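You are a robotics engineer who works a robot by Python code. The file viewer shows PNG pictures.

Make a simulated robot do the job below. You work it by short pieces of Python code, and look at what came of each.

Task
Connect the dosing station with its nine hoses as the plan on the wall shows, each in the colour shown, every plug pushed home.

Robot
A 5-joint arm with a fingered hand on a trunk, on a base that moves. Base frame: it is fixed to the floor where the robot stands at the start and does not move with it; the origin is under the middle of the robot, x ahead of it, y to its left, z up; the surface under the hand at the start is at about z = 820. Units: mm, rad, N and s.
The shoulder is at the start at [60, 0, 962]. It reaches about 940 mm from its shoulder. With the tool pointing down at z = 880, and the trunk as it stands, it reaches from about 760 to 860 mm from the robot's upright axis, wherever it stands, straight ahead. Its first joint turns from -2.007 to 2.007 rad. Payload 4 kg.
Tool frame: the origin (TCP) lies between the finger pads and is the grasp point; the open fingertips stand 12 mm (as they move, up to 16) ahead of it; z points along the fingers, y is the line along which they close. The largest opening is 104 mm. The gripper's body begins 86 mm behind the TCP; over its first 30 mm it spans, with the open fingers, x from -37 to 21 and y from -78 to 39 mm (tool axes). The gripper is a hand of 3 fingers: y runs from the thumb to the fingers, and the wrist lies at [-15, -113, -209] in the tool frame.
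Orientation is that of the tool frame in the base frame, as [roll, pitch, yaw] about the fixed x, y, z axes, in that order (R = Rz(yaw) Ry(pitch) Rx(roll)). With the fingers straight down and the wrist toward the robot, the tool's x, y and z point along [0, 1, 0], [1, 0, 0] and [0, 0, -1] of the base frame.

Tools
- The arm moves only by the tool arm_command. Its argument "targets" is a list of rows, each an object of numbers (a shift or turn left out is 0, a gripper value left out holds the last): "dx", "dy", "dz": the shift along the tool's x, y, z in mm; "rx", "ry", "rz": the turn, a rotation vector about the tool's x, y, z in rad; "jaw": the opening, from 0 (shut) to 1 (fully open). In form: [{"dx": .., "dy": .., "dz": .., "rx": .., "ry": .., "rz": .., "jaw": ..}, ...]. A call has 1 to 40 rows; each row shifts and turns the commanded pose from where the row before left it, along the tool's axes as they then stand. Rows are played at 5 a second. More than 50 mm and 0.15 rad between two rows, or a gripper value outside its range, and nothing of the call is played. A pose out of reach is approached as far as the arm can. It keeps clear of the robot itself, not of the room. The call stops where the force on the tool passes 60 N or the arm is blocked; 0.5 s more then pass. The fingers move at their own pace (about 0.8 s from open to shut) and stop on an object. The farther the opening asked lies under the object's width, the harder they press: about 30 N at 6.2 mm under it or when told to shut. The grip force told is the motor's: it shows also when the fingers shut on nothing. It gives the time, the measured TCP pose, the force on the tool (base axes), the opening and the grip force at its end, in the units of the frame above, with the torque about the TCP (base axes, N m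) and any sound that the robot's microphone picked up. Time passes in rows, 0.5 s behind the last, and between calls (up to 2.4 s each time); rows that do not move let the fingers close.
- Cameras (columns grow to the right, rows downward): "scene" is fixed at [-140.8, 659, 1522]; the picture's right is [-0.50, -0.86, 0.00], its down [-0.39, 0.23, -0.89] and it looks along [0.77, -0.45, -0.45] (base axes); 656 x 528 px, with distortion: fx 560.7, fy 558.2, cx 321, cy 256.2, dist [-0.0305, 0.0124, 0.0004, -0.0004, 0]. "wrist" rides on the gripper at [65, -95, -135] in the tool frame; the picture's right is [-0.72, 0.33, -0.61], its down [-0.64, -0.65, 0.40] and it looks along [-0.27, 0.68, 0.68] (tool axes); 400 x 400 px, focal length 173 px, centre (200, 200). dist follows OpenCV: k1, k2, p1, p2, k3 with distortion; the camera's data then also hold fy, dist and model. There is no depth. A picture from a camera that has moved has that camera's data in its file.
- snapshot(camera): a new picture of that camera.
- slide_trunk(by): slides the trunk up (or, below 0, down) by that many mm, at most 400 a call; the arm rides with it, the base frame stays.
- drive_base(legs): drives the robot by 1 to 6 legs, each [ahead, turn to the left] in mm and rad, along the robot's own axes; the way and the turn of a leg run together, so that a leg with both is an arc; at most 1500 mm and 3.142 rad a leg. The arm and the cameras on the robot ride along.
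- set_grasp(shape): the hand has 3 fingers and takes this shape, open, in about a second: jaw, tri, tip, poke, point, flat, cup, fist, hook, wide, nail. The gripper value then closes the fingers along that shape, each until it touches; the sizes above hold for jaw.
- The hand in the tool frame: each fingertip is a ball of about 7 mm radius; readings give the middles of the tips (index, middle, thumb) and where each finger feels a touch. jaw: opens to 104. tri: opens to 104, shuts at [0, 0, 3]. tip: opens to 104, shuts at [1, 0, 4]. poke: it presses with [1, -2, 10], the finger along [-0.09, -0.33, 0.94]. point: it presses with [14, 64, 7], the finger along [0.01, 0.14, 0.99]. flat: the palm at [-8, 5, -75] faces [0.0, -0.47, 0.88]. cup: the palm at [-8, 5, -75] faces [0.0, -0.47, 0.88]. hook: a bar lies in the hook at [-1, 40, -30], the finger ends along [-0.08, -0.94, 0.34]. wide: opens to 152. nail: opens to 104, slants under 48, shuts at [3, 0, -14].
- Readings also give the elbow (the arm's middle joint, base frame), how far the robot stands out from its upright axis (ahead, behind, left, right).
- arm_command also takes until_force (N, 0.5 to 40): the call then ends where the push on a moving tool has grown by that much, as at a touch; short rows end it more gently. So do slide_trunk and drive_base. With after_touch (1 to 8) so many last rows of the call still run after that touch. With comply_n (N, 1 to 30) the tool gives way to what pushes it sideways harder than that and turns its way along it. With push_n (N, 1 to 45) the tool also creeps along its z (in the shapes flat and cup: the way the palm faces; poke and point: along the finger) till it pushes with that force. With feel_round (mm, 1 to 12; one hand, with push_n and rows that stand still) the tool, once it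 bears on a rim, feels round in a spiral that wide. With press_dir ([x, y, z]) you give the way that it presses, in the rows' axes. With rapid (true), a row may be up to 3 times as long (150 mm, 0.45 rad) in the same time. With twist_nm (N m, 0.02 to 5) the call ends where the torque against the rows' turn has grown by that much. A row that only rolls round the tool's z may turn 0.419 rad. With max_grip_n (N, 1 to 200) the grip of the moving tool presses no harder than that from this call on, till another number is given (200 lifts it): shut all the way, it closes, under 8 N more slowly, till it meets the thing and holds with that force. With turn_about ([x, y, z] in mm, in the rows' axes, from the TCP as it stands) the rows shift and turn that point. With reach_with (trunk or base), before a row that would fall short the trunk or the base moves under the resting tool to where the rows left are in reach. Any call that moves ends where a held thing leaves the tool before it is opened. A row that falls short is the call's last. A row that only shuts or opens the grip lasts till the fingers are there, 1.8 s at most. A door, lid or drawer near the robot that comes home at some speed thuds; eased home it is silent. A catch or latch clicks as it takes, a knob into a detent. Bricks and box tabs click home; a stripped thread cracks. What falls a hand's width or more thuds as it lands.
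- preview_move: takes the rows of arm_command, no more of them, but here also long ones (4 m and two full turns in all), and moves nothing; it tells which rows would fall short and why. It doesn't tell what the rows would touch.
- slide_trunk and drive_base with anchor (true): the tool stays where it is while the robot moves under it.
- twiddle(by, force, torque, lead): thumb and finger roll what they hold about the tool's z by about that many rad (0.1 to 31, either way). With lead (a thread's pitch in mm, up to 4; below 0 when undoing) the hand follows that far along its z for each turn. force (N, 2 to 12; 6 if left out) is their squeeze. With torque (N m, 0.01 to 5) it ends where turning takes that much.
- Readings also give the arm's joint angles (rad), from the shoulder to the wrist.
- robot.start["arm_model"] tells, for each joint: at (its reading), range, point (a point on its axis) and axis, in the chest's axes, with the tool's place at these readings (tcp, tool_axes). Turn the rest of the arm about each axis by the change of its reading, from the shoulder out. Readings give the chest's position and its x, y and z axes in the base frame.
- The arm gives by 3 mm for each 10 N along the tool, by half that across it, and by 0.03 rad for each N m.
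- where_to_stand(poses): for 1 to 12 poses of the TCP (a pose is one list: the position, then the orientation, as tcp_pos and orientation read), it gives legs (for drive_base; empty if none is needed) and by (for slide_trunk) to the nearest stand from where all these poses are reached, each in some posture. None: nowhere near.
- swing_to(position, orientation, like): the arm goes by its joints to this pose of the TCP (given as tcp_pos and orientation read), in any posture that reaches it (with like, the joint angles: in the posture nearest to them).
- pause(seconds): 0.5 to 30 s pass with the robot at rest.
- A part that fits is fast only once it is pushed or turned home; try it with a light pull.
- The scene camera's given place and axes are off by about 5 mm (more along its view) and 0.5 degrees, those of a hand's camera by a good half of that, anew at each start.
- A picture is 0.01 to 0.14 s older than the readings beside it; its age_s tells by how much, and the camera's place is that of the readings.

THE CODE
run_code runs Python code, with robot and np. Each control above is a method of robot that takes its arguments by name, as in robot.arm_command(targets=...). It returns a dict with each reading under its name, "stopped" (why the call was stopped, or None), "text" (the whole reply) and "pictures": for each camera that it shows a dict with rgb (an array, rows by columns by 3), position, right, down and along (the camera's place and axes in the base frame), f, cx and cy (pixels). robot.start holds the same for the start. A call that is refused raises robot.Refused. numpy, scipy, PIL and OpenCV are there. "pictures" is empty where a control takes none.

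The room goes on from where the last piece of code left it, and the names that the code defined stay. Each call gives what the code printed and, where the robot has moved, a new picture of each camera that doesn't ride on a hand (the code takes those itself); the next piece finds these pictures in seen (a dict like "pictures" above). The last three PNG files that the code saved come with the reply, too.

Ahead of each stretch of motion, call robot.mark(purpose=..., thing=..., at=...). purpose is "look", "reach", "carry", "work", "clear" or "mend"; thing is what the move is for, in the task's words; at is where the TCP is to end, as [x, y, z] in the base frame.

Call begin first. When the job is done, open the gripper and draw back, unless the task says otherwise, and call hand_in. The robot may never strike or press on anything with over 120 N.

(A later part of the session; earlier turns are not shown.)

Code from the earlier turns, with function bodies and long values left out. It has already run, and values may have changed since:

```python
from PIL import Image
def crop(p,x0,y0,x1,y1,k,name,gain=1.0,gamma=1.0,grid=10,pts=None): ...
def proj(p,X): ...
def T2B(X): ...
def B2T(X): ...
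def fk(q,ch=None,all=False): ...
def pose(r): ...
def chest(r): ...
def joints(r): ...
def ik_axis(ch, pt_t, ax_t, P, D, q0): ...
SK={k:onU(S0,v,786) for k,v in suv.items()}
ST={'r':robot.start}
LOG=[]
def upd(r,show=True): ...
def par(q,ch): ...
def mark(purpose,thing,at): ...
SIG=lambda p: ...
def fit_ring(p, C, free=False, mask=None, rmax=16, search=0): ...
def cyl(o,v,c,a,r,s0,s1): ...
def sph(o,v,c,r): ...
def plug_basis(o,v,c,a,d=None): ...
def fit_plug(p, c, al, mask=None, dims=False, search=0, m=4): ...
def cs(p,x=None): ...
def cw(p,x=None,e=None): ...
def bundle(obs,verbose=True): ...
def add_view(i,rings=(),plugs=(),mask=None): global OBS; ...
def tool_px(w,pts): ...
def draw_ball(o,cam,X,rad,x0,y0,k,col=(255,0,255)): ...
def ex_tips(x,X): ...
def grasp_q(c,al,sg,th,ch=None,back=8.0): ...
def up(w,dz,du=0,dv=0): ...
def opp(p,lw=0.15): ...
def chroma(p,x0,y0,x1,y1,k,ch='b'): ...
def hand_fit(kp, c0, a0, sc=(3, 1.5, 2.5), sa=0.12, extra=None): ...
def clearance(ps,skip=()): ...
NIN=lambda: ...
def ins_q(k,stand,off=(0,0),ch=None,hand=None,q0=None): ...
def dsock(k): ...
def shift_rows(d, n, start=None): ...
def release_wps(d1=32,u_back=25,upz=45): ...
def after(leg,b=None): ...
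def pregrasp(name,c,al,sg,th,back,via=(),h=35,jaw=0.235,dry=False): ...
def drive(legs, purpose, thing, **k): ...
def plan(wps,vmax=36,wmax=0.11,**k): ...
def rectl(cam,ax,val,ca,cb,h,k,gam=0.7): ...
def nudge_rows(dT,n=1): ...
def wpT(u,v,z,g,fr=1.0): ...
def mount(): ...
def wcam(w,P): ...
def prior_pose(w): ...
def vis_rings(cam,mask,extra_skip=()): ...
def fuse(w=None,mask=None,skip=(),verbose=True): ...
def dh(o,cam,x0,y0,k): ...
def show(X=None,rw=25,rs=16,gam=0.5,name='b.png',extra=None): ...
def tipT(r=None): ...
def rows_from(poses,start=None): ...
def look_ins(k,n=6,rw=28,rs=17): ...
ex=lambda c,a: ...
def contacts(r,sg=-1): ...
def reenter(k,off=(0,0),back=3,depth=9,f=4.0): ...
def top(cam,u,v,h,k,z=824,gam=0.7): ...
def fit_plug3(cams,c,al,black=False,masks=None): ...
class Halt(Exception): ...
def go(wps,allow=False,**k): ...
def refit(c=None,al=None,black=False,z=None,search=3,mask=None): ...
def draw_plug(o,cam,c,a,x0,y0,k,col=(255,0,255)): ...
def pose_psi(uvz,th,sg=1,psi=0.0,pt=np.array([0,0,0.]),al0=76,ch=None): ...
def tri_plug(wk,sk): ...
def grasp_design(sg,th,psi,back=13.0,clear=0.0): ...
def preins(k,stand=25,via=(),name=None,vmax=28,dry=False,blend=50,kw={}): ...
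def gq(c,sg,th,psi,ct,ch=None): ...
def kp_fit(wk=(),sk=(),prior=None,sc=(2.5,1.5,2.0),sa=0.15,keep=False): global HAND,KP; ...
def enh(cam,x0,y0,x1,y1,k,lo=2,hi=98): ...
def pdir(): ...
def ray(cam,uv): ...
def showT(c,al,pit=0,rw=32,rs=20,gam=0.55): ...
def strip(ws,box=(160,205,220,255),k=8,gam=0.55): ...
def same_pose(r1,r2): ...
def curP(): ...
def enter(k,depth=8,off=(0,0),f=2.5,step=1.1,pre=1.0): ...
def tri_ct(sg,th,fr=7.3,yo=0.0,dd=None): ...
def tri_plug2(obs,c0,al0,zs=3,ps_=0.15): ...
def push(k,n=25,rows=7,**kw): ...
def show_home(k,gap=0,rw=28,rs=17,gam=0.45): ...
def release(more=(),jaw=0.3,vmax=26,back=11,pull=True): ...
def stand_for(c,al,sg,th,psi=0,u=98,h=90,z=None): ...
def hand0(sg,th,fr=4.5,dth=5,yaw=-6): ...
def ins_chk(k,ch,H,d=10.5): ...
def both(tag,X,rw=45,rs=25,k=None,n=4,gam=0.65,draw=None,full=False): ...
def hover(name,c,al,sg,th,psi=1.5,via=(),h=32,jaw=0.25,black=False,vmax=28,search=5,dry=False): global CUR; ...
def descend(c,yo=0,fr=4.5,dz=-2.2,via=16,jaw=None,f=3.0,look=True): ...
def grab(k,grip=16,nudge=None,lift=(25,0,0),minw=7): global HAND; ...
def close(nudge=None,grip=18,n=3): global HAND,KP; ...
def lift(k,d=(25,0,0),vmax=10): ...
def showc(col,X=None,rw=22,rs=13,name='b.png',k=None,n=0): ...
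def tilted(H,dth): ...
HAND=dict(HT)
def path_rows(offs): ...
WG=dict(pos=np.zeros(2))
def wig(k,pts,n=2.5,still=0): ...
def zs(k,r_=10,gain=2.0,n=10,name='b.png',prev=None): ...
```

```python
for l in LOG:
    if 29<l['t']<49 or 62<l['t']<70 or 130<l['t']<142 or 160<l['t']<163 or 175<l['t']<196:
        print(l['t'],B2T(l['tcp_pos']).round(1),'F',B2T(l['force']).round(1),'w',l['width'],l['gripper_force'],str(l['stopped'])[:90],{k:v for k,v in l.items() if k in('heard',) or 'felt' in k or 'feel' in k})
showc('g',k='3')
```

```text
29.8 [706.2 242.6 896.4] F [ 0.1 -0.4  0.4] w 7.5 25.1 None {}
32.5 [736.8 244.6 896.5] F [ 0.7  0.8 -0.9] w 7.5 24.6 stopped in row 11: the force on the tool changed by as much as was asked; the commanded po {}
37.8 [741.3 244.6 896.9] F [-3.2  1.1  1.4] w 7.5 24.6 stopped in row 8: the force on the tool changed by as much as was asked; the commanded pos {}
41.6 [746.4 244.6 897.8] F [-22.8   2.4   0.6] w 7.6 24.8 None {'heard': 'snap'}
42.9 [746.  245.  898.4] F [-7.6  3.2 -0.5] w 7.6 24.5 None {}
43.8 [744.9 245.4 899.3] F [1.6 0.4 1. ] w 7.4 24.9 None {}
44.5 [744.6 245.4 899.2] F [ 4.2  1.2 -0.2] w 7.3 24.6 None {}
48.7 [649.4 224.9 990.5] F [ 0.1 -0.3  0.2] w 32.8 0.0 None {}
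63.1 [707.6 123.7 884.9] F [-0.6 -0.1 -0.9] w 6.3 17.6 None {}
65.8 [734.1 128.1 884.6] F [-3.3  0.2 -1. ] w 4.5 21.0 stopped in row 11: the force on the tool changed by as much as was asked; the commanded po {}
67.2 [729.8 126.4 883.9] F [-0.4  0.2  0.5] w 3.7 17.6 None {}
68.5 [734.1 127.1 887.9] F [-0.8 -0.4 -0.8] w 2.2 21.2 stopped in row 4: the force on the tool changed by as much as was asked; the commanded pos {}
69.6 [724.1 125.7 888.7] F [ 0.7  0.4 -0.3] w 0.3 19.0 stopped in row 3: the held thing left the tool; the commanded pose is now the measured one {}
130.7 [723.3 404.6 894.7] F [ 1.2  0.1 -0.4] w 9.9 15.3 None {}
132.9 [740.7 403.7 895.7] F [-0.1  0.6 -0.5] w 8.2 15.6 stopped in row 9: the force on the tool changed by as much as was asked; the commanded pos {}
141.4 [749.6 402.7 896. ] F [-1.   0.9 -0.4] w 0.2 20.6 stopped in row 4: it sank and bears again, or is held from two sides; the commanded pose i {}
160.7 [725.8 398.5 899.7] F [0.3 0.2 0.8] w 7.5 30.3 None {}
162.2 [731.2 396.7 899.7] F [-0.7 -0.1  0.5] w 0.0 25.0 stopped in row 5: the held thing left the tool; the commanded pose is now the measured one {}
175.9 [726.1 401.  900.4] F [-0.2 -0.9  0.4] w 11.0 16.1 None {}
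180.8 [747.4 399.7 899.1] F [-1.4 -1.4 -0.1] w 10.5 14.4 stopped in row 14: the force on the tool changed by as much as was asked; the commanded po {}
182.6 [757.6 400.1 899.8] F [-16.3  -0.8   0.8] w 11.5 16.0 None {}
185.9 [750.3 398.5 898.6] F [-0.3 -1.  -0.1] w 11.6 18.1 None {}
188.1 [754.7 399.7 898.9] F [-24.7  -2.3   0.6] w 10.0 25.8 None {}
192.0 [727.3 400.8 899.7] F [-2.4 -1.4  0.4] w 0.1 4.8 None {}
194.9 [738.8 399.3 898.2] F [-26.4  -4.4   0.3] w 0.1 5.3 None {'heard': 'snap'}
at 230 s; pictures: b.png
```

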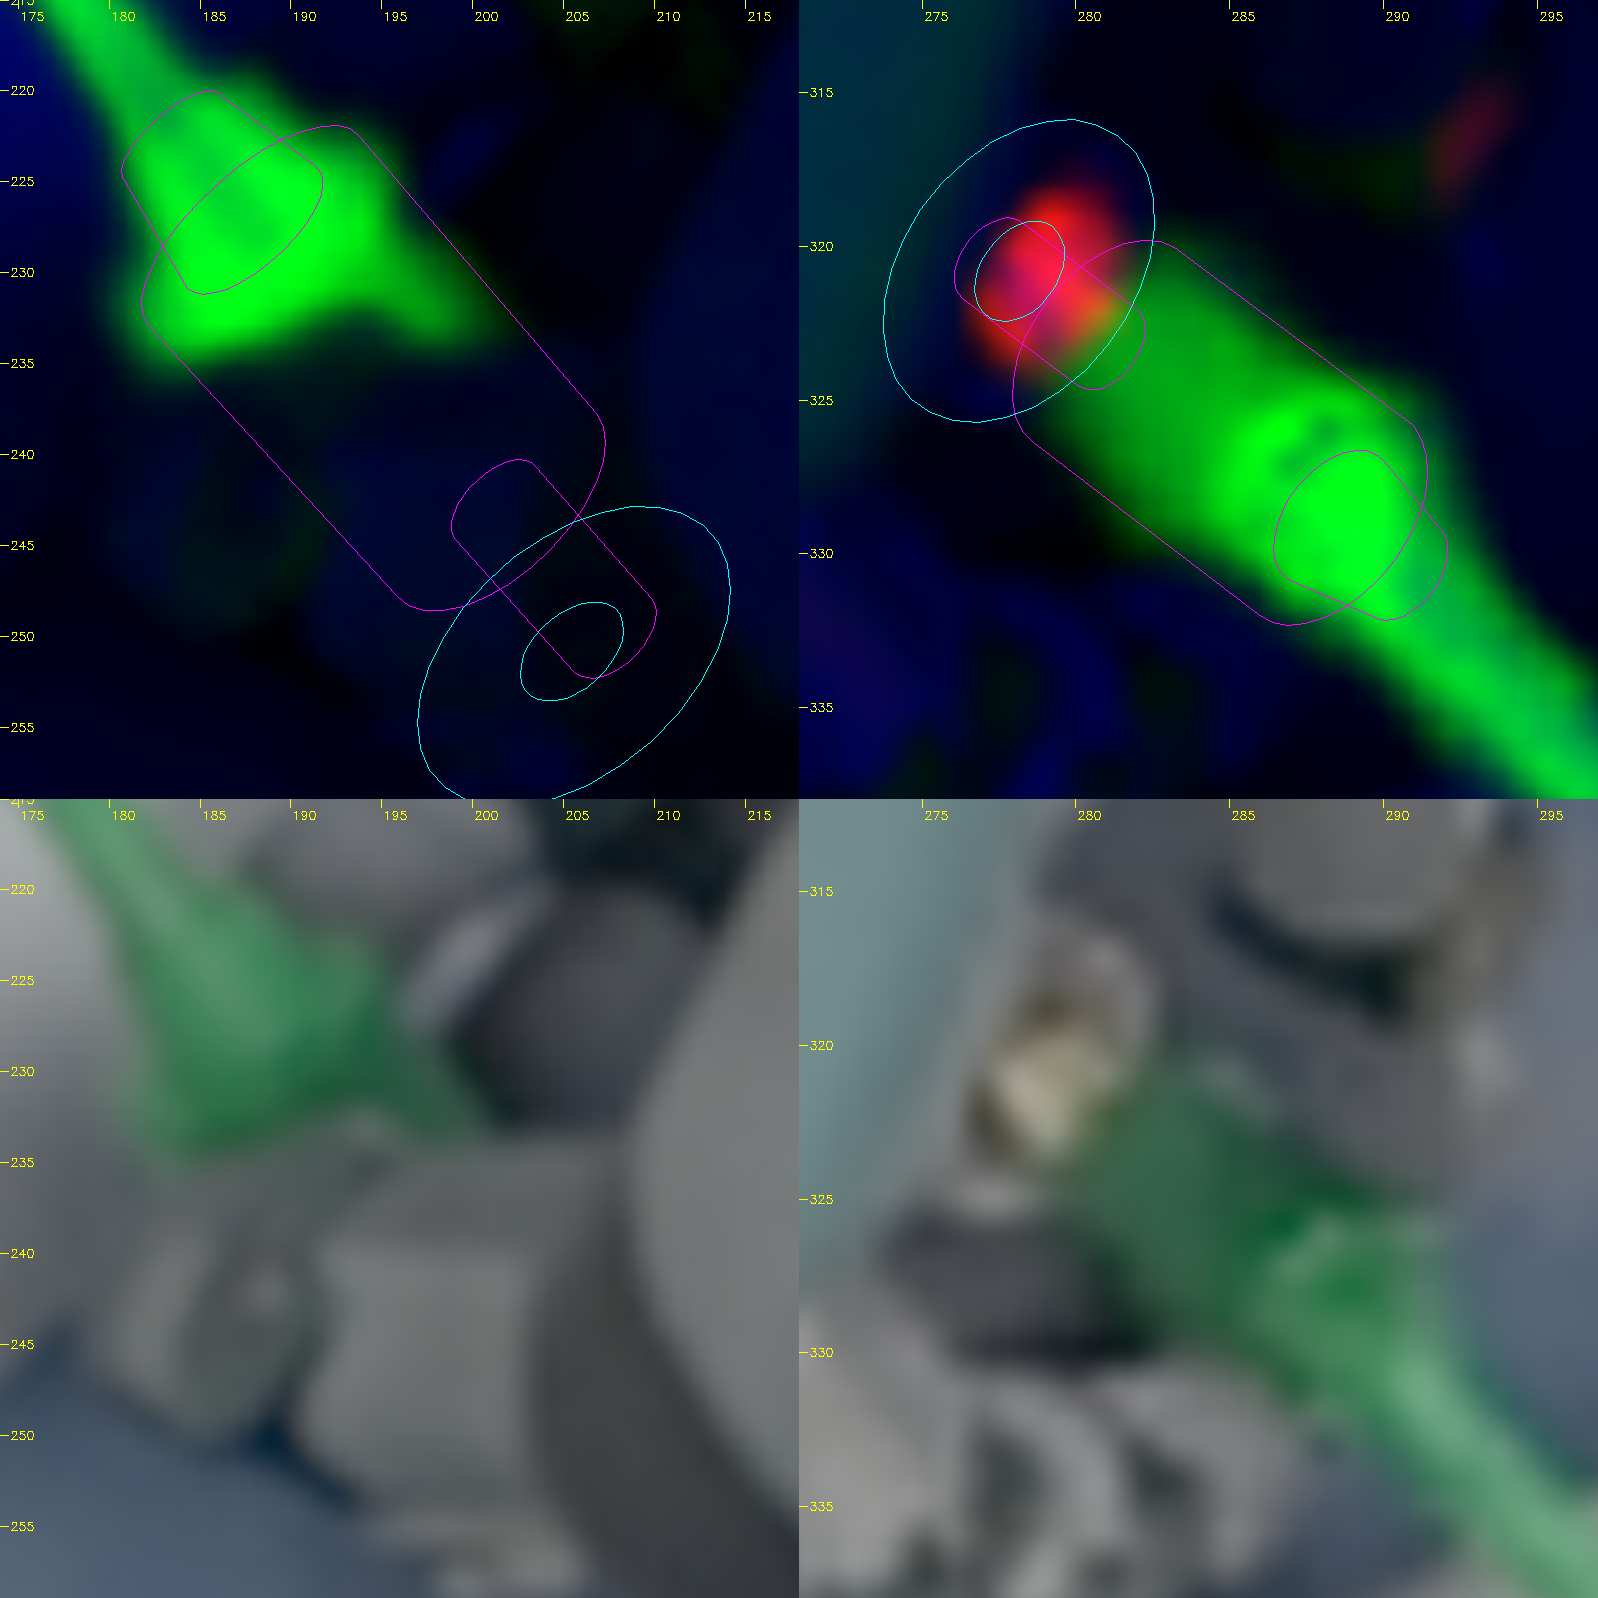

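```python
mark('mend','green plug at IN 3',pose(ST['r'])[0]-NIN()*3.5)
r=upd(robot.arm_command(targets=shift_rows(-NIN()*3.5,2))); zs('3',prev=True); showc('g',k='3',name='c.png')
```

```text
t 230.7 stop None tcpT [737.14 125.91 883.1 ] F_T [ 0.34  0.25 -0.2 ] Tq [ 0.01 -0.03  0.  ] w 10.0 gf 17.8 tips [[5.9, 12.8, 3.5], [-11.4, 10.6, 3.5], [0.8, -13.5, 2.5]] q [ 1.31  0.9   1.11  0.95 -1.5 ] base [101.22 -71.73] 89.8 cz 1050.0 {'touch': [[5.6, 9.5, 3.8], [-10.2, 6.5, 5.0], [0.8, -10.0, 3.1]], "joints allow a turn about the tool's z of": [0.0, -0.175]}
fuse ['WC', 'SINKS', '1', '4'] shift [-0.78  0.81 -0.6 ] res [ 0.  -0.1  0.   0.1 -0.1 -0.1  0.   0. ] vs reading [-0.99  0.74 -0.77]
tip-socket [-1.63  2.86  2.45] [2.37 3.99]
at 231 s; pictures: scene, b.png, c.png
```

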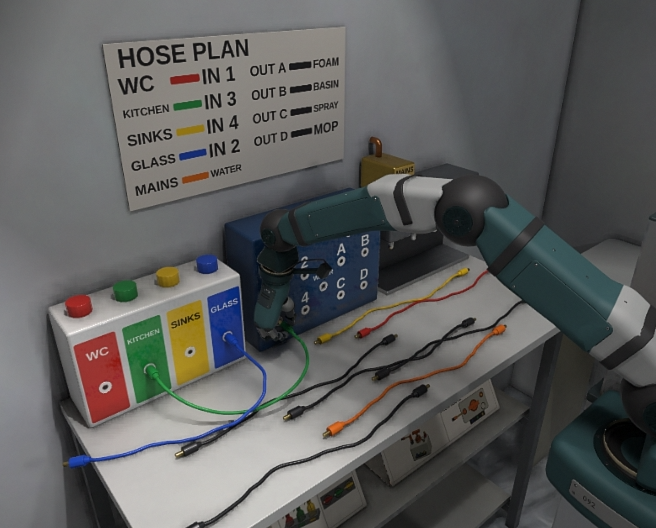

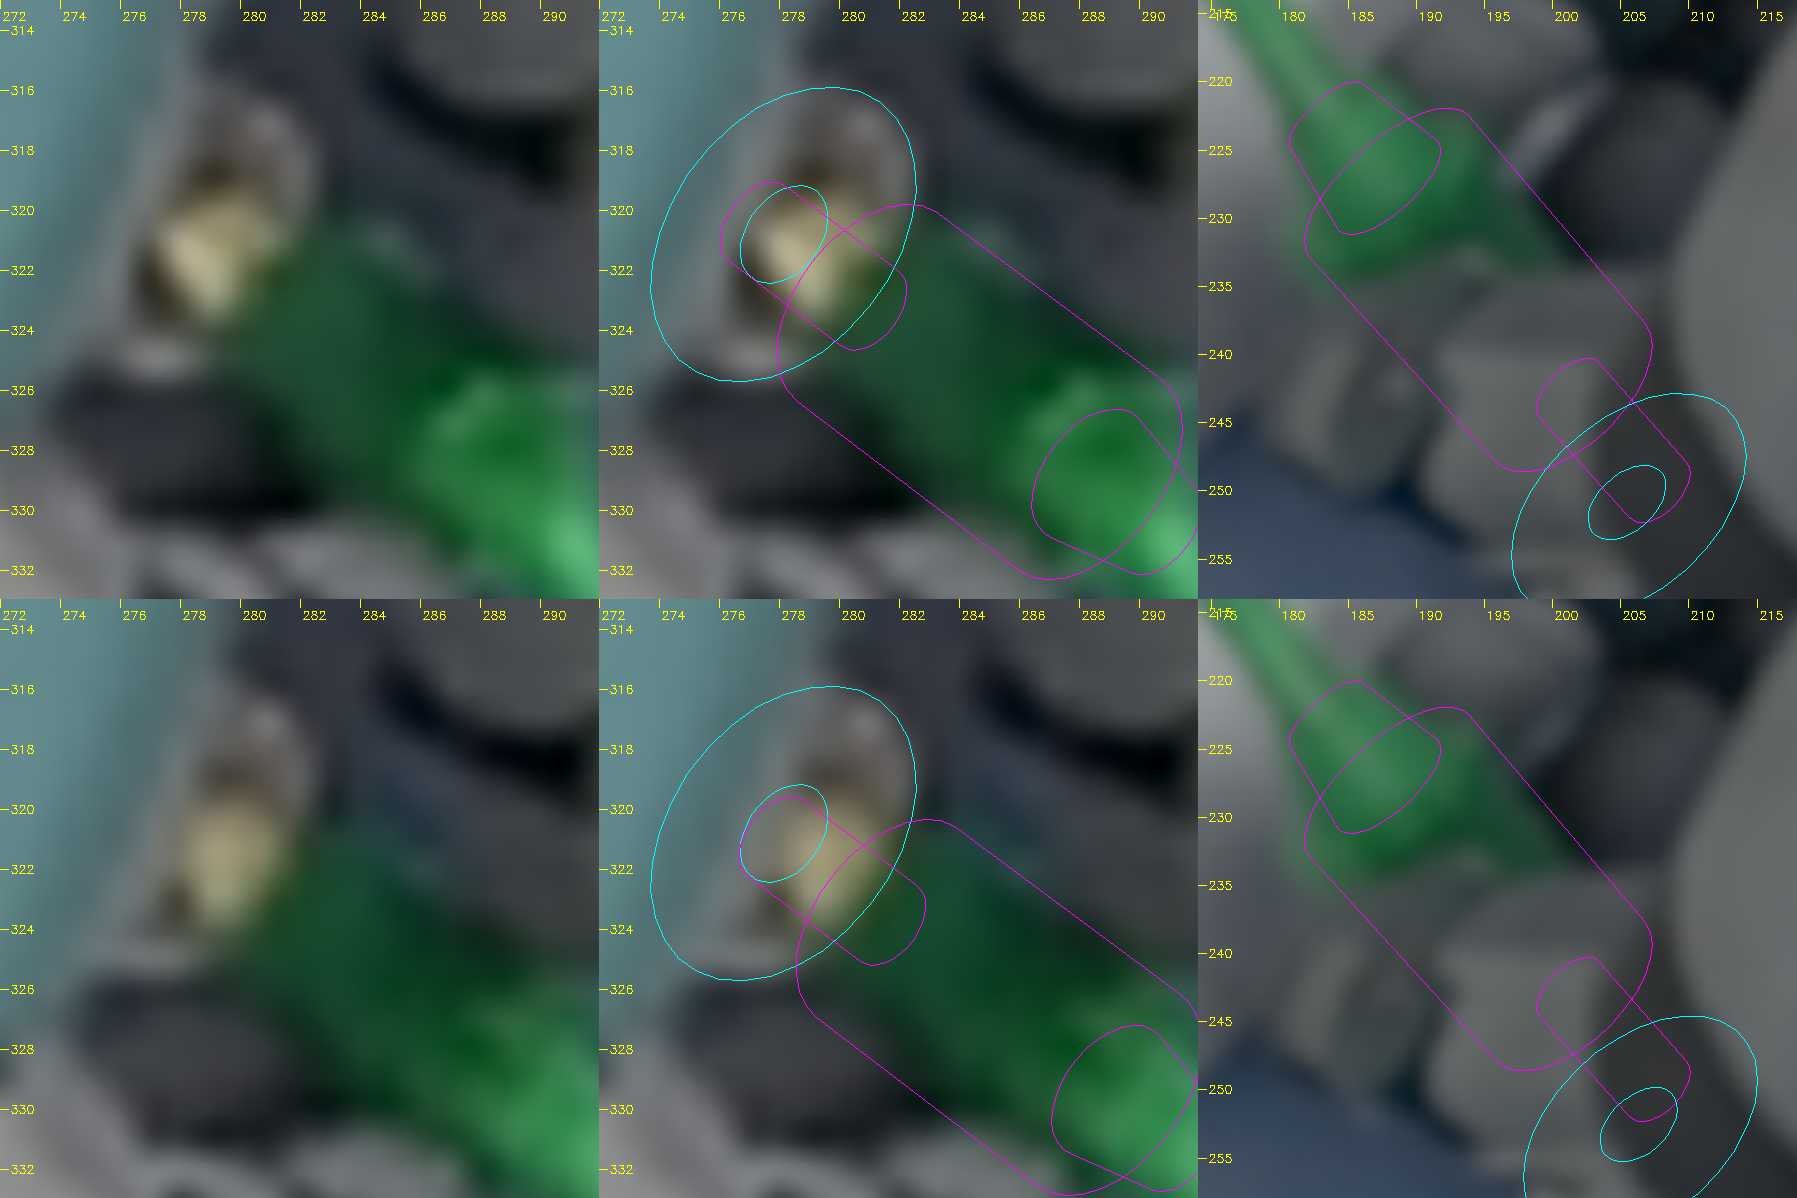

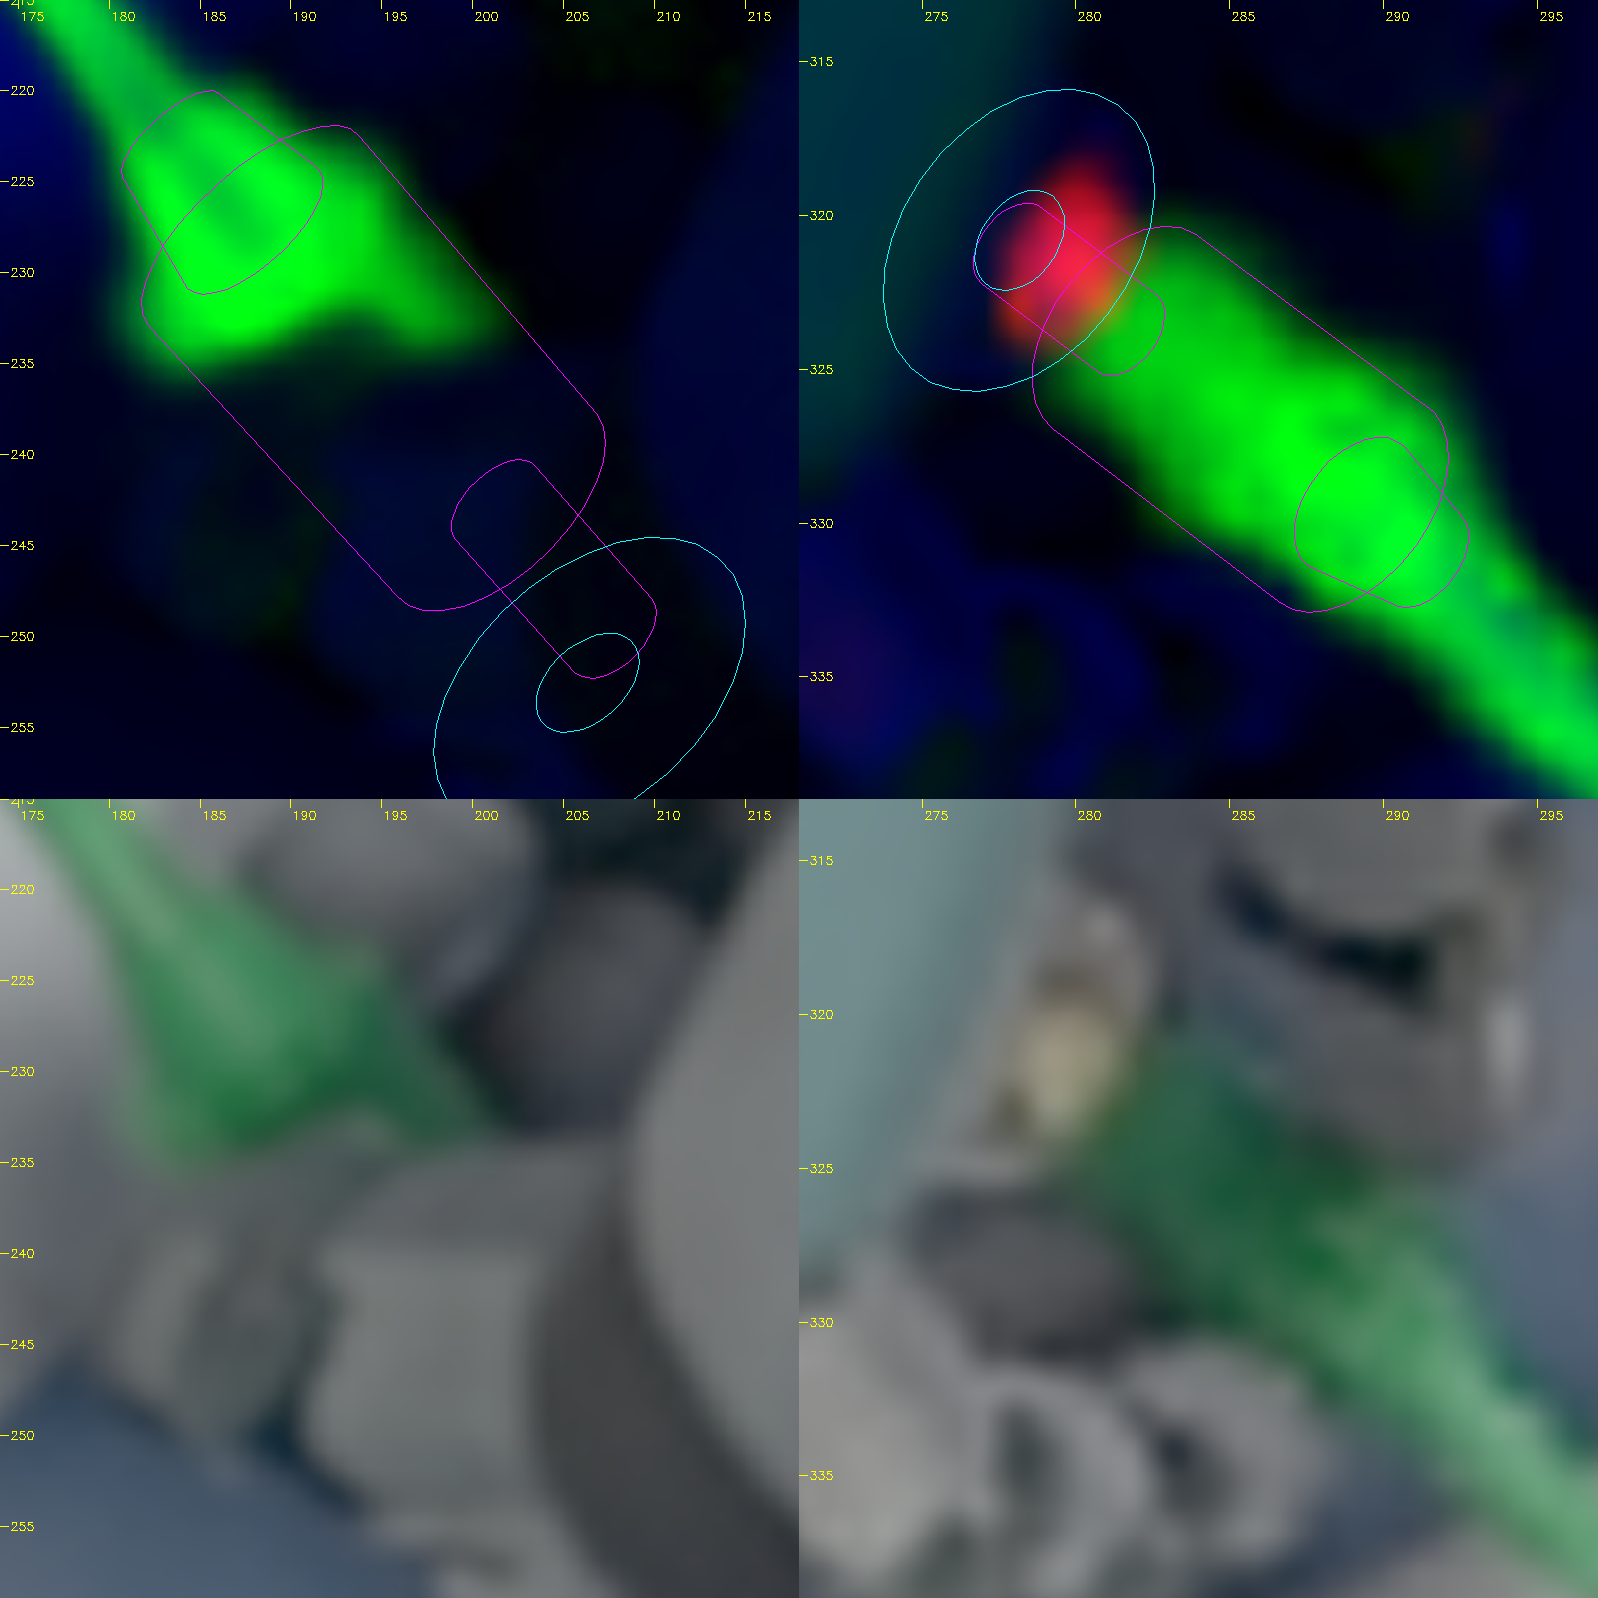

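```python
def poke(k,d=11,off=(0,0),f=2.5,step=1.2):
    ch=chest(ST['r']); q0=joints(ST['r']); pt=HAND['c']+26*HAND['a']; pf,Rf=fk(q0,ch); P=pf+Rf@pt; D=Rf@HAND['a']; ps=[]; q=q0
    for s_ in ([0] if np.any(off) else [])+list(np.arange(step,d+1e-6,step)):
        q,e=ik_axis(ch,pt,HAND['a'],P+T2B([0,off[0],off[1]])+NIN()*s_,D,q); assert e<0.05; ps.append(fk(q,ch))
    mark('work','push the plug into '+k,ps[-1][0])
    r=upd(robot.arm_command(targets=rows_from(ps,start=(pf,Rf)),until_force=f)); t=tipT()[0]-SK[k]; print('tip-socket',t); return t
t=poke('3',d=12); zs('3',prev=True)
```

```text
t 232.6 stop stopped in row 7: the force on the tool changed by as much as was asked; the commanded pose now lies on the row's line, as far along as the tool got tcpT [742.05 126.26 883.5 ] F_T [-1.08 -0.44  0.8 ] Tq [-0.04 -0.01  0.  ] w 10.9 gf 18.0 tips [[5.9, 12.8, 3.5], [-11.4, 10.6, 3.5], [0.0, -12.6, 3.3]] q [ 1.31  0.92  1.07  0.97 -1.5 ] base [101.22 -71.73] 89.8 cz 1050.0 {'touch': [[5.7, 8.9, 3.6], [-9.5, 6.8, 5.1], [-0.4, -9.6, 3.1]], "joints allow a turn about the tool's z of": [0.0, -0.175], 'stopped in row 7': "the force on the tool changed by as much as was asked; the commanded pose now lies on the row's line, as far along as the tool got"}
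tip-socket [4.27 2.38 3.59]
fuse ['WC', 'SINKS', '1', '4'] shift [-0.41  1.12 -0.57] res [ 0.1 -0.1 -0.   0.1 -0.  -0.1  0.  -0.1] vs reading [-0.52  0.74 -0.93]
tip-socket [3.75 3.2  2.69] [2.34 3.98]
at 233 s; pictures: scene, b.png
```

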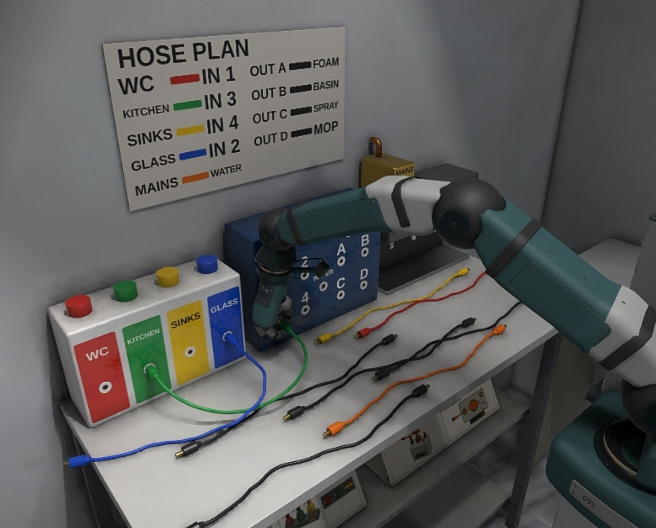

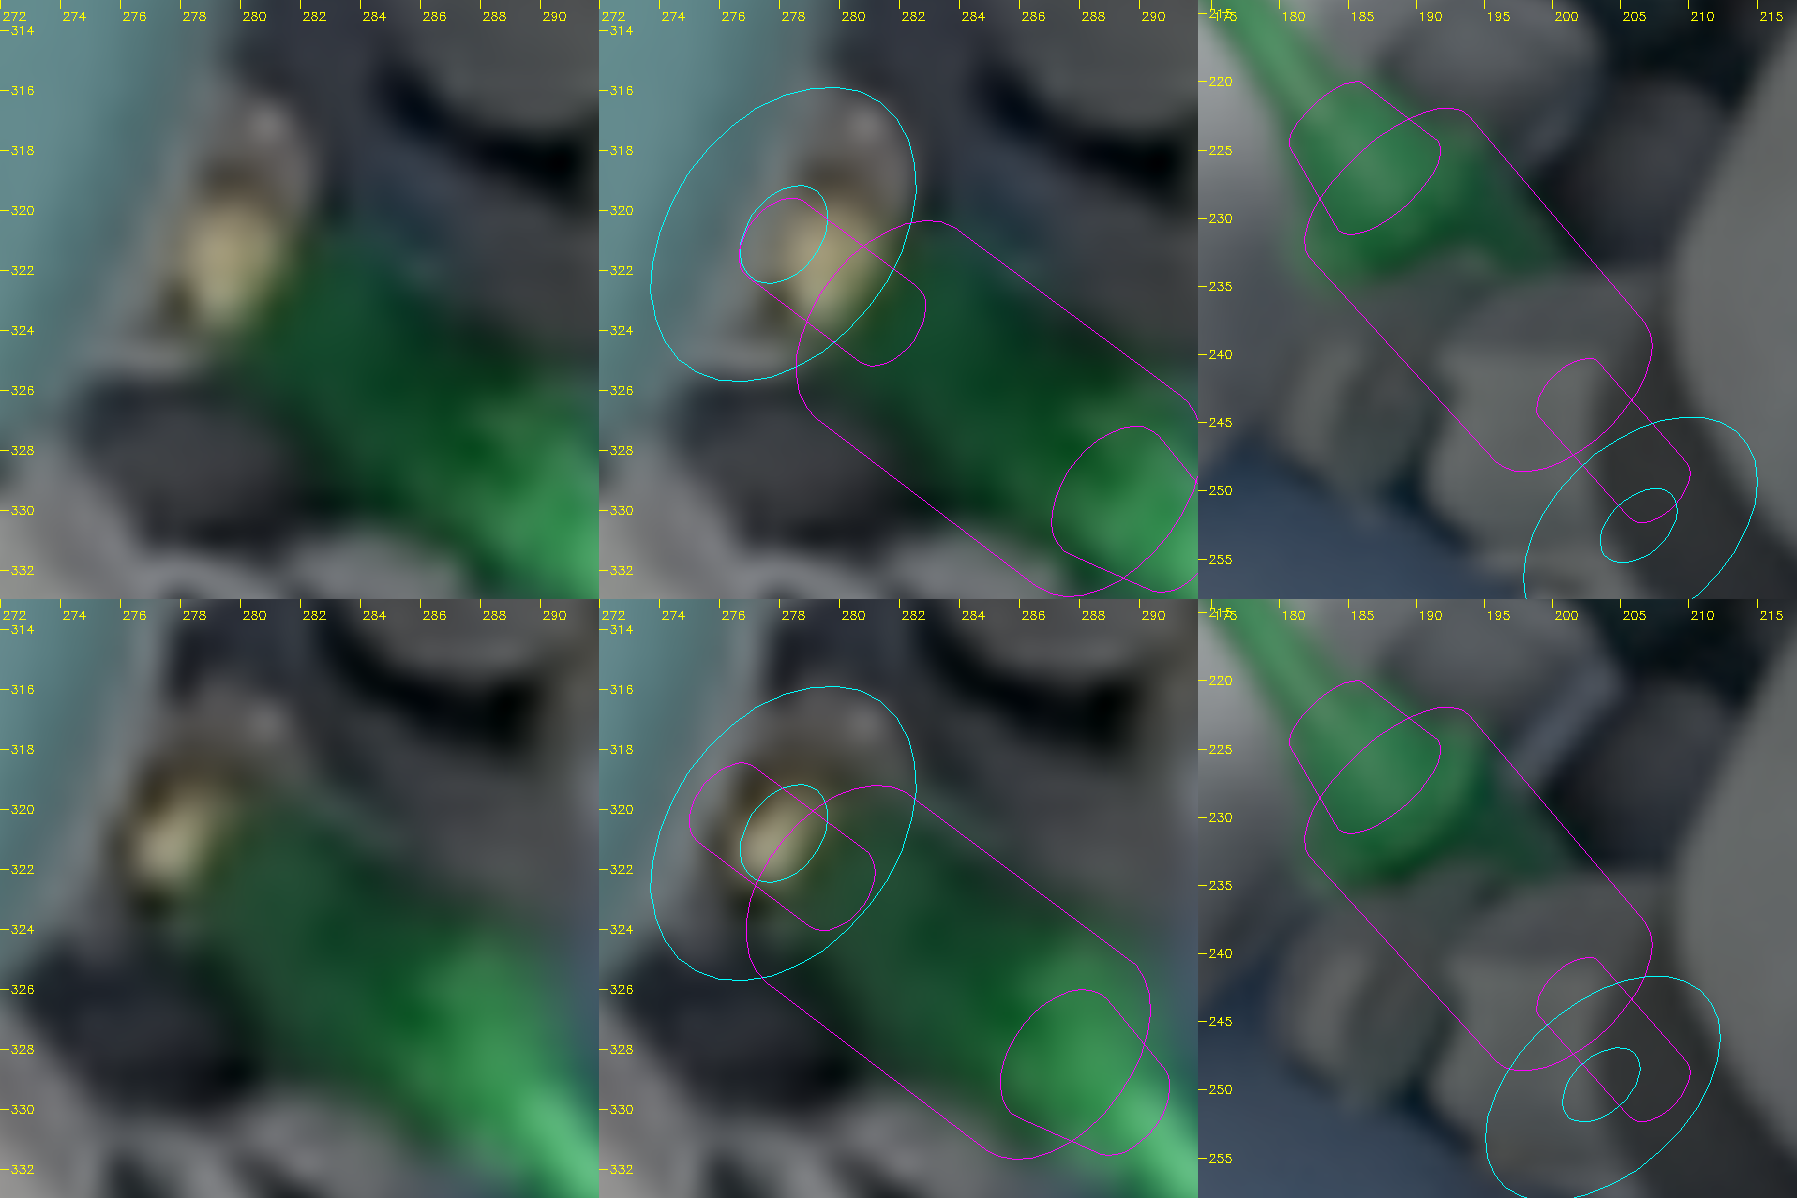

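```python
t=poke('3',d=7.2,f=4); zs('3',prev=True)
```

```text
t 234.1 stop stopped in row 4: the force on the tool changed by as much as was asked; the commanded pose now lies on the row's line, as far along as the tool got tcpT [744.09 126.35 883.4 ] F_T [2.17 0.27 0.2 ] Tq [-0.03 -0.03 -0.03] w 10.8 gf 18.4 tips [[5.9, 12.8, 3.5], [-11.4, 10.6, 3.5], [0.0, -12.6, 3.3]] q [ 1.31  0.92  1.07  0.97 -1.5 ] base [101.22 -71.73] 89.8 cz 1050.0 {'touch': [[6.0, 7.9, 3.0], [-10.2, 6.6, 5.3], [0.3, -9.0, 3.2]], "joints allow a turn about the tool's z of": [0.0, -0.175], 'stopped in row 4': "the force on the tool changed by as much as was asked; the commanded pose now lies on the row's line, as far along as the tool got"}
tip-socket [6.3  2.47 3.49]
fuse ['WC', 'SINKS', '1', '4'] shift [-0.94  0.87 -0.34] res [ 0.1 -0.1 -0.1  0.1 -0.  -0.1  0.   0. ] vs reading [-1.34  0.17 -0.82]
tip-socket [4.96 2.73 2.68] [2.35 3.93]
at 234 s; pictures: scene, b.png
```

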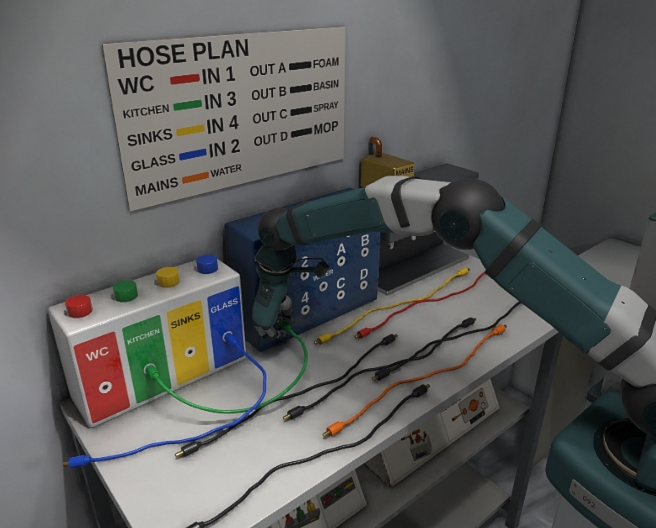

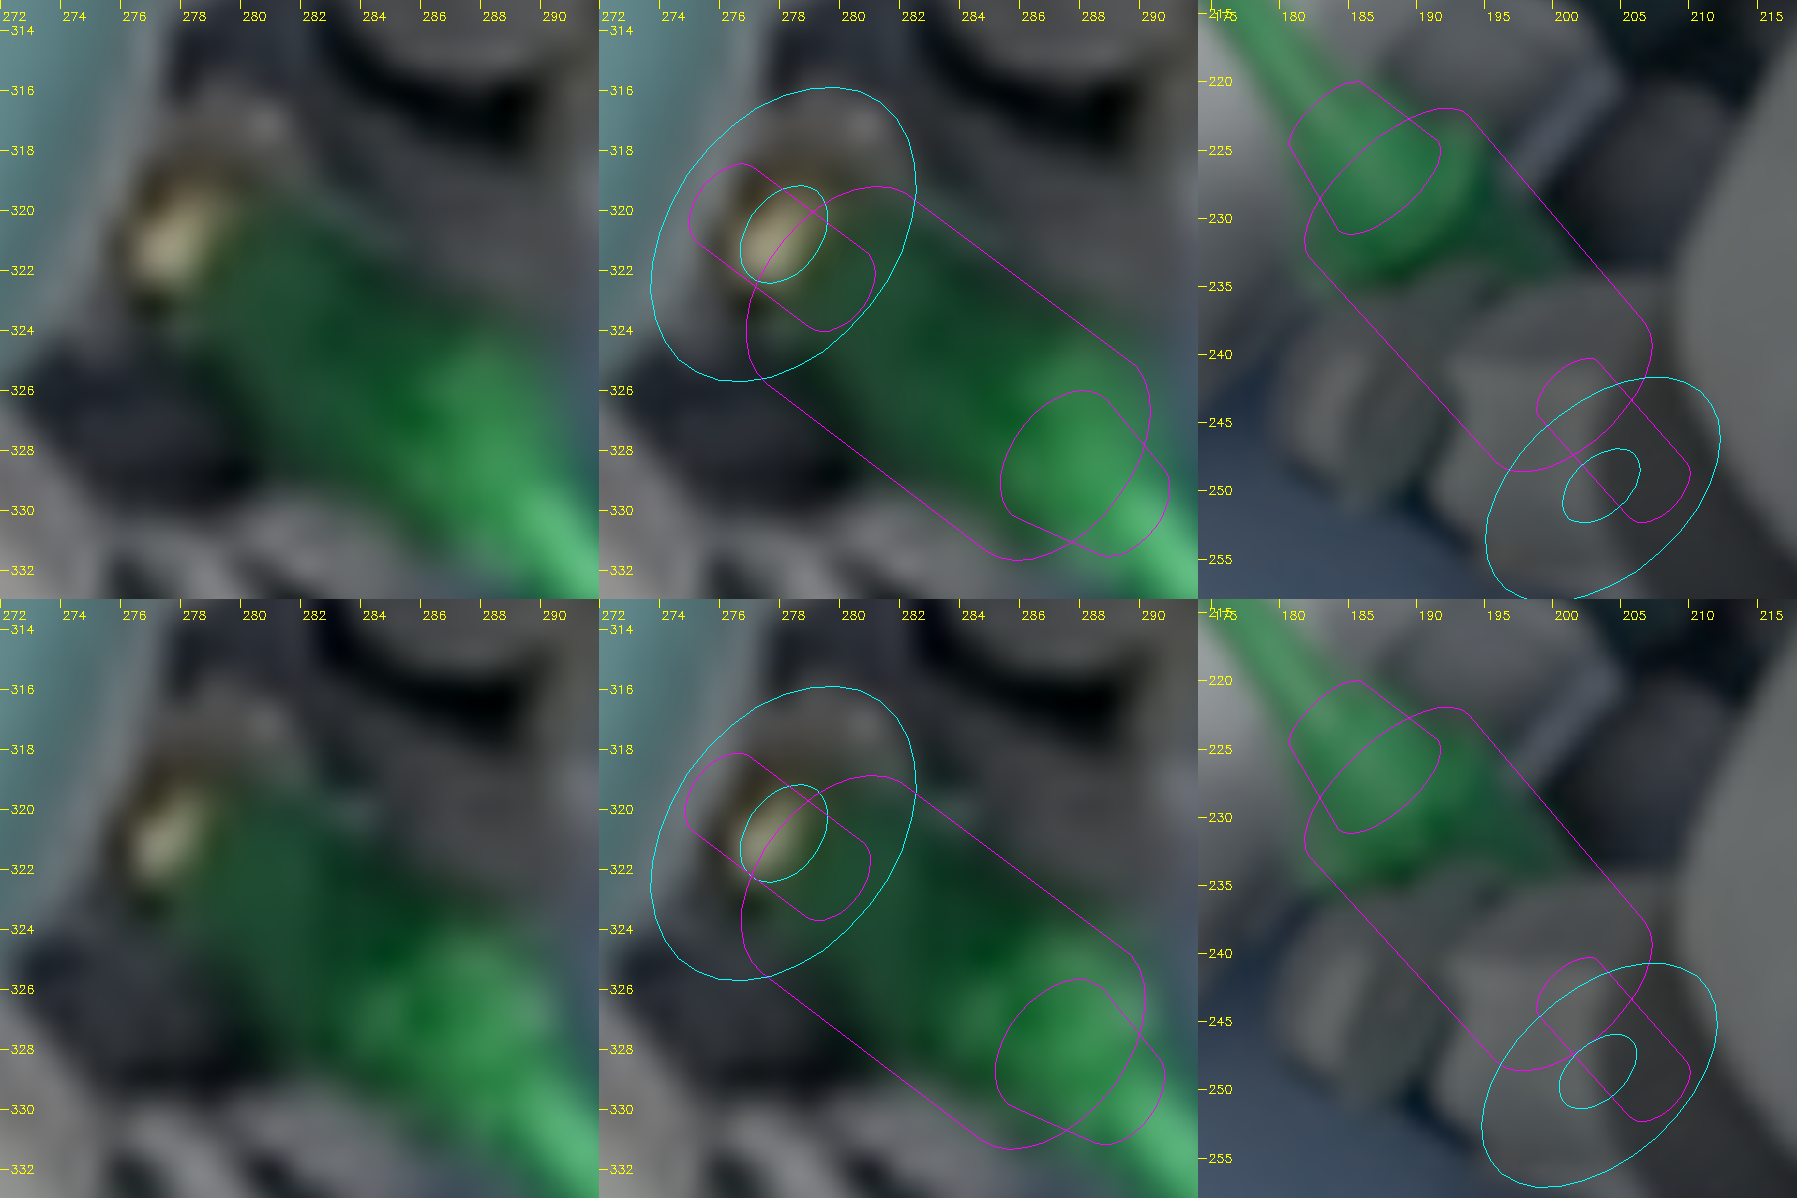

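```python
t=poke('3',d=7.5,f=9,step=1.5); zs('3',prev=True)
```

```text
t 235.6 stop None tcpT [748.87 125.21 882.5 ] F_T [-7.34  1.64 -0.7 ] Tq [-0.01  0.03 -0.01] w 10.8 gf 18.4 tips [[5.9, 12.8, 3.5], [-11.4, 10.6, 3.5], [0.3, -13.3, 3.3]] q [ 1.31  0.94  1.03  1.   -1.51] base [101.22 -71.73] 89.8 cz 1049.1 {'touch': [[5.9, 9.3, 4.3], [-10.9, 6.3, 4.7], [1.3, -9.5, 3.0]], "joints allow a turn about the tool's z of": [0.0, -0.175]}
tip-socket [11.09  1.44  2.48]
fuse ['WC', 'SINKS', '1', '4'] shift [-0.82  0.32  0.29] res [ 0.1 -0.1 -0.   0.1  0.  -0.2 -0.1  0.3] vs reading [-2.17  1.4  -0.34]
tip-socket [8.92 2.86 2.12] [2.44 3.67]
at 236 s; pictures: scene, b.png
```

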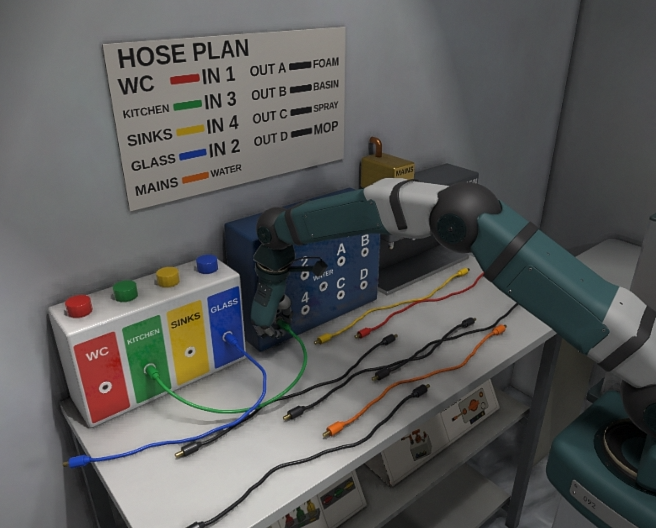

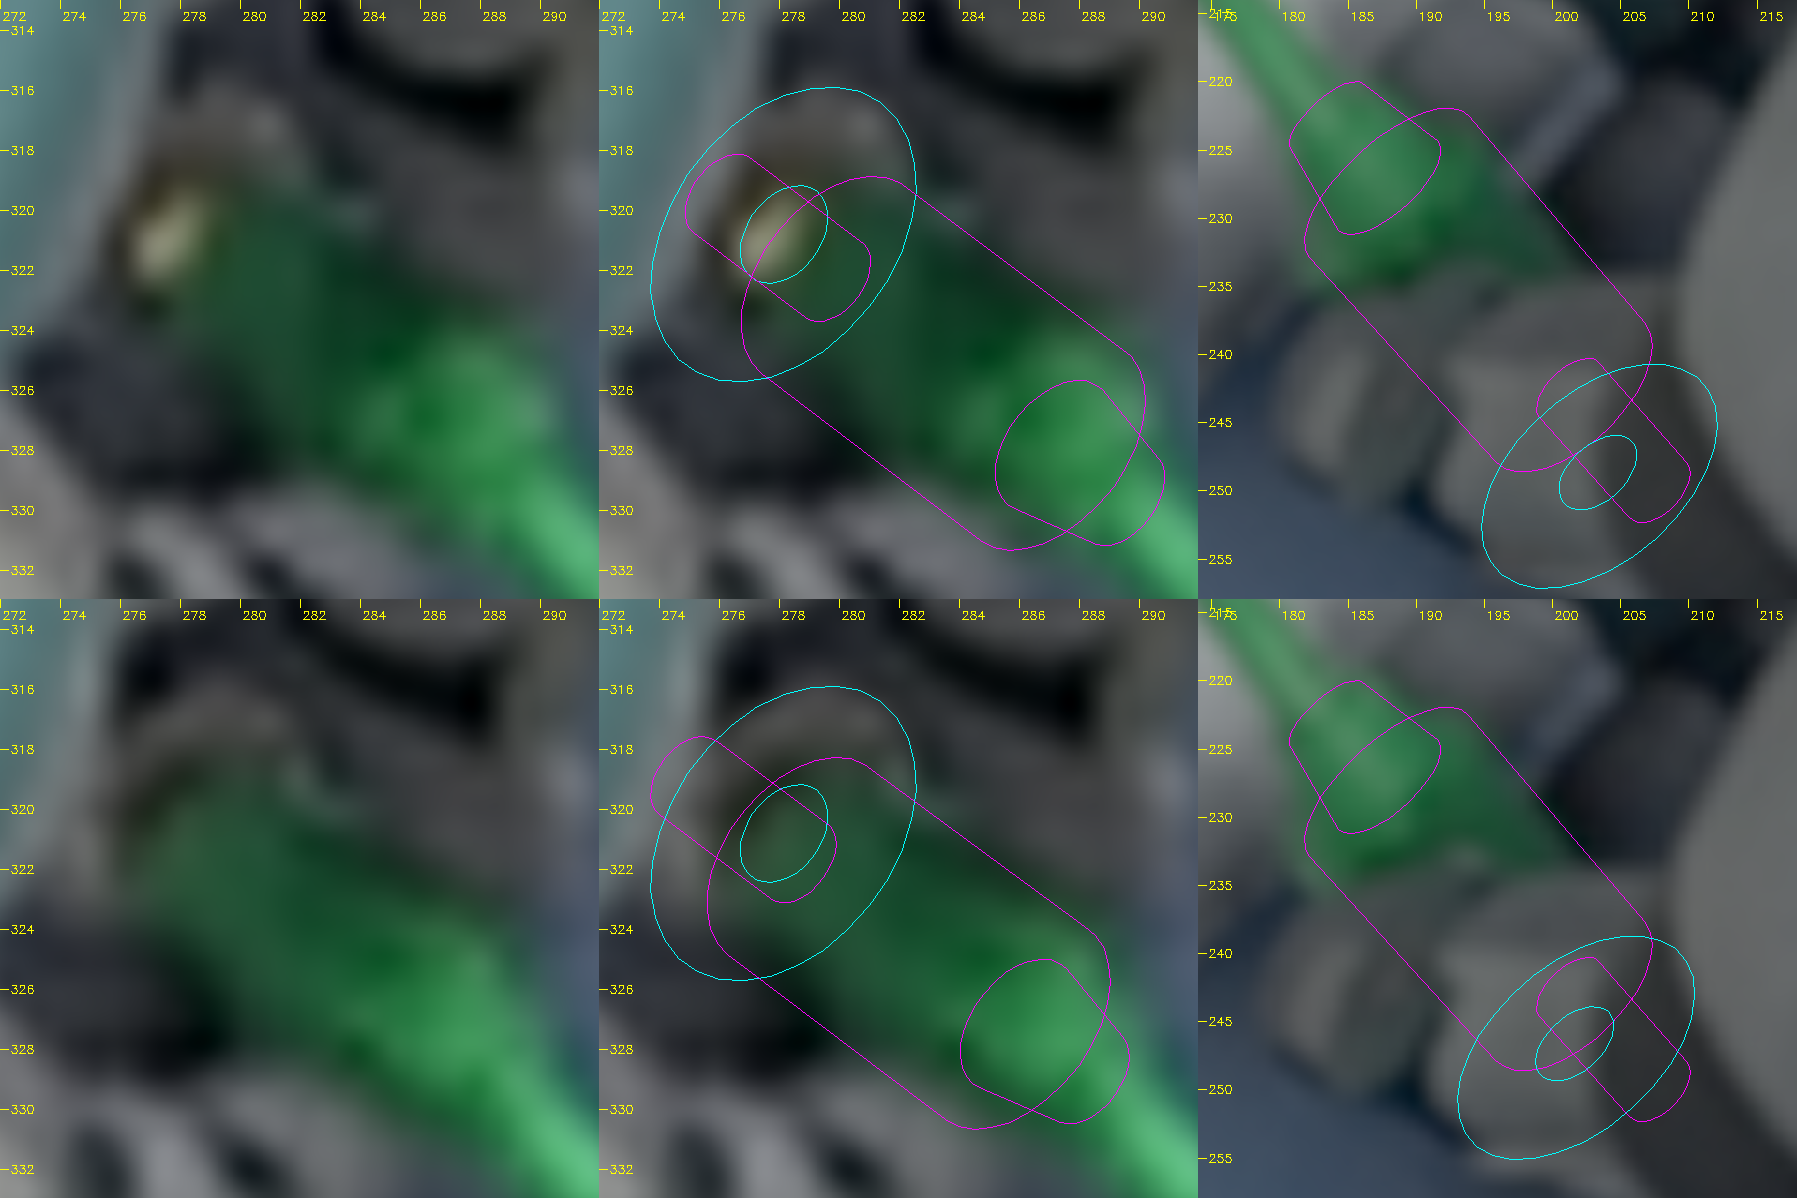

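```python
def hand_behind(sg,a=None,gap=4.5,clear=9.5):
    # virtual plug for pushing: axis through the front fingertip's level; nominal depth = 14-gap when the finger is 'clear' behind the rear face
    p,R=curP(); a=R.T@NIN() if a is None else a; f=np.array([-11.2,-0.6,4.0]) if sg<0 else np.array([6.0,-0.6,3.8])
    return dict(c=f+a*(12+clear),a=a)
def behind(k,gap=4.5,jaw=0.22,a=None,clear=9.5,dry=False):
    global HAND
    sg=np.sign(HAND['a'][0]); ch=chest(ST['r']); F=-B2T(ST['r']['force'])[0]; H=hand_behind(sg,a,gap,clear)
    rows=shift_rows(-NIN()*max(0.3,0.28*F),1); rows[0]['jaw']=jaw
    q=ins_q(k,-(14-gap),hand=H,q0=joints(ST['r'])); g=par(q,ch); qs,ps=plan([g],vmax=11,wmax=0.05,ease=1.5)
    p,R=curP(); rows=rows+[{}]+rows_from(ps,start=(p-NIN()*max(0.3,0.28*F),R))
    print('to',B2T(g[:3]),len(rows),clearance([ps[-1]]),clearance([fk(ins_q(k,-17,hand=H),ch)]))
    if dry: return
    mark('work','push the plug home in '+k,g[:3]); r=upd(robot.arm_command(targets=rows)); HAND=H; return r
HIN=dict(HAND); PIN=curP(); print('socket mouth in tool',PIN[1].T@(T2B(SK['3'])-PIN[0]),'axis',PIN[1].T@NIN())
r=behind('3'); both('behind',T2B(SK['3']),n=8); fuse(); show_home('3',gap=4.5)
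```

```text
socket mouth in tool [-19.77  -3.69   9.27] axis [-0.97 -0.06  0.26]
to [718.47 123.01 881.3 ] 6 {} {'dos': (22.9, 1)}
t 237.1 stop None tcpT [723.22 120.98 882.3 ] F_T [ 0.16  0.38 -0.7 ] Tq [-0.01  0.   -0.01] w 22.9 gf 0.0 tips [[5.7, 18.5, 3.3], [-10.5, 18.5, 3.9], [0.8, -19.8, 3.2]] q [ 1.31  0.84  1.21  0.91 -1.5 ] base [101.22 -71.73] 89.8 cz 1050.3 {"joints allow a turn about the tool's z of": [0.0, -0.175]}
fuse ['SINKS', '1', '4'] shift [-0.71  0.71 -0.94] res [ 0.1  0.  -0.  -0.  -0.  -0.2] vs reading [-1.22  1.35 -1.26]
at 237 s; pictures: scene, b.png
```

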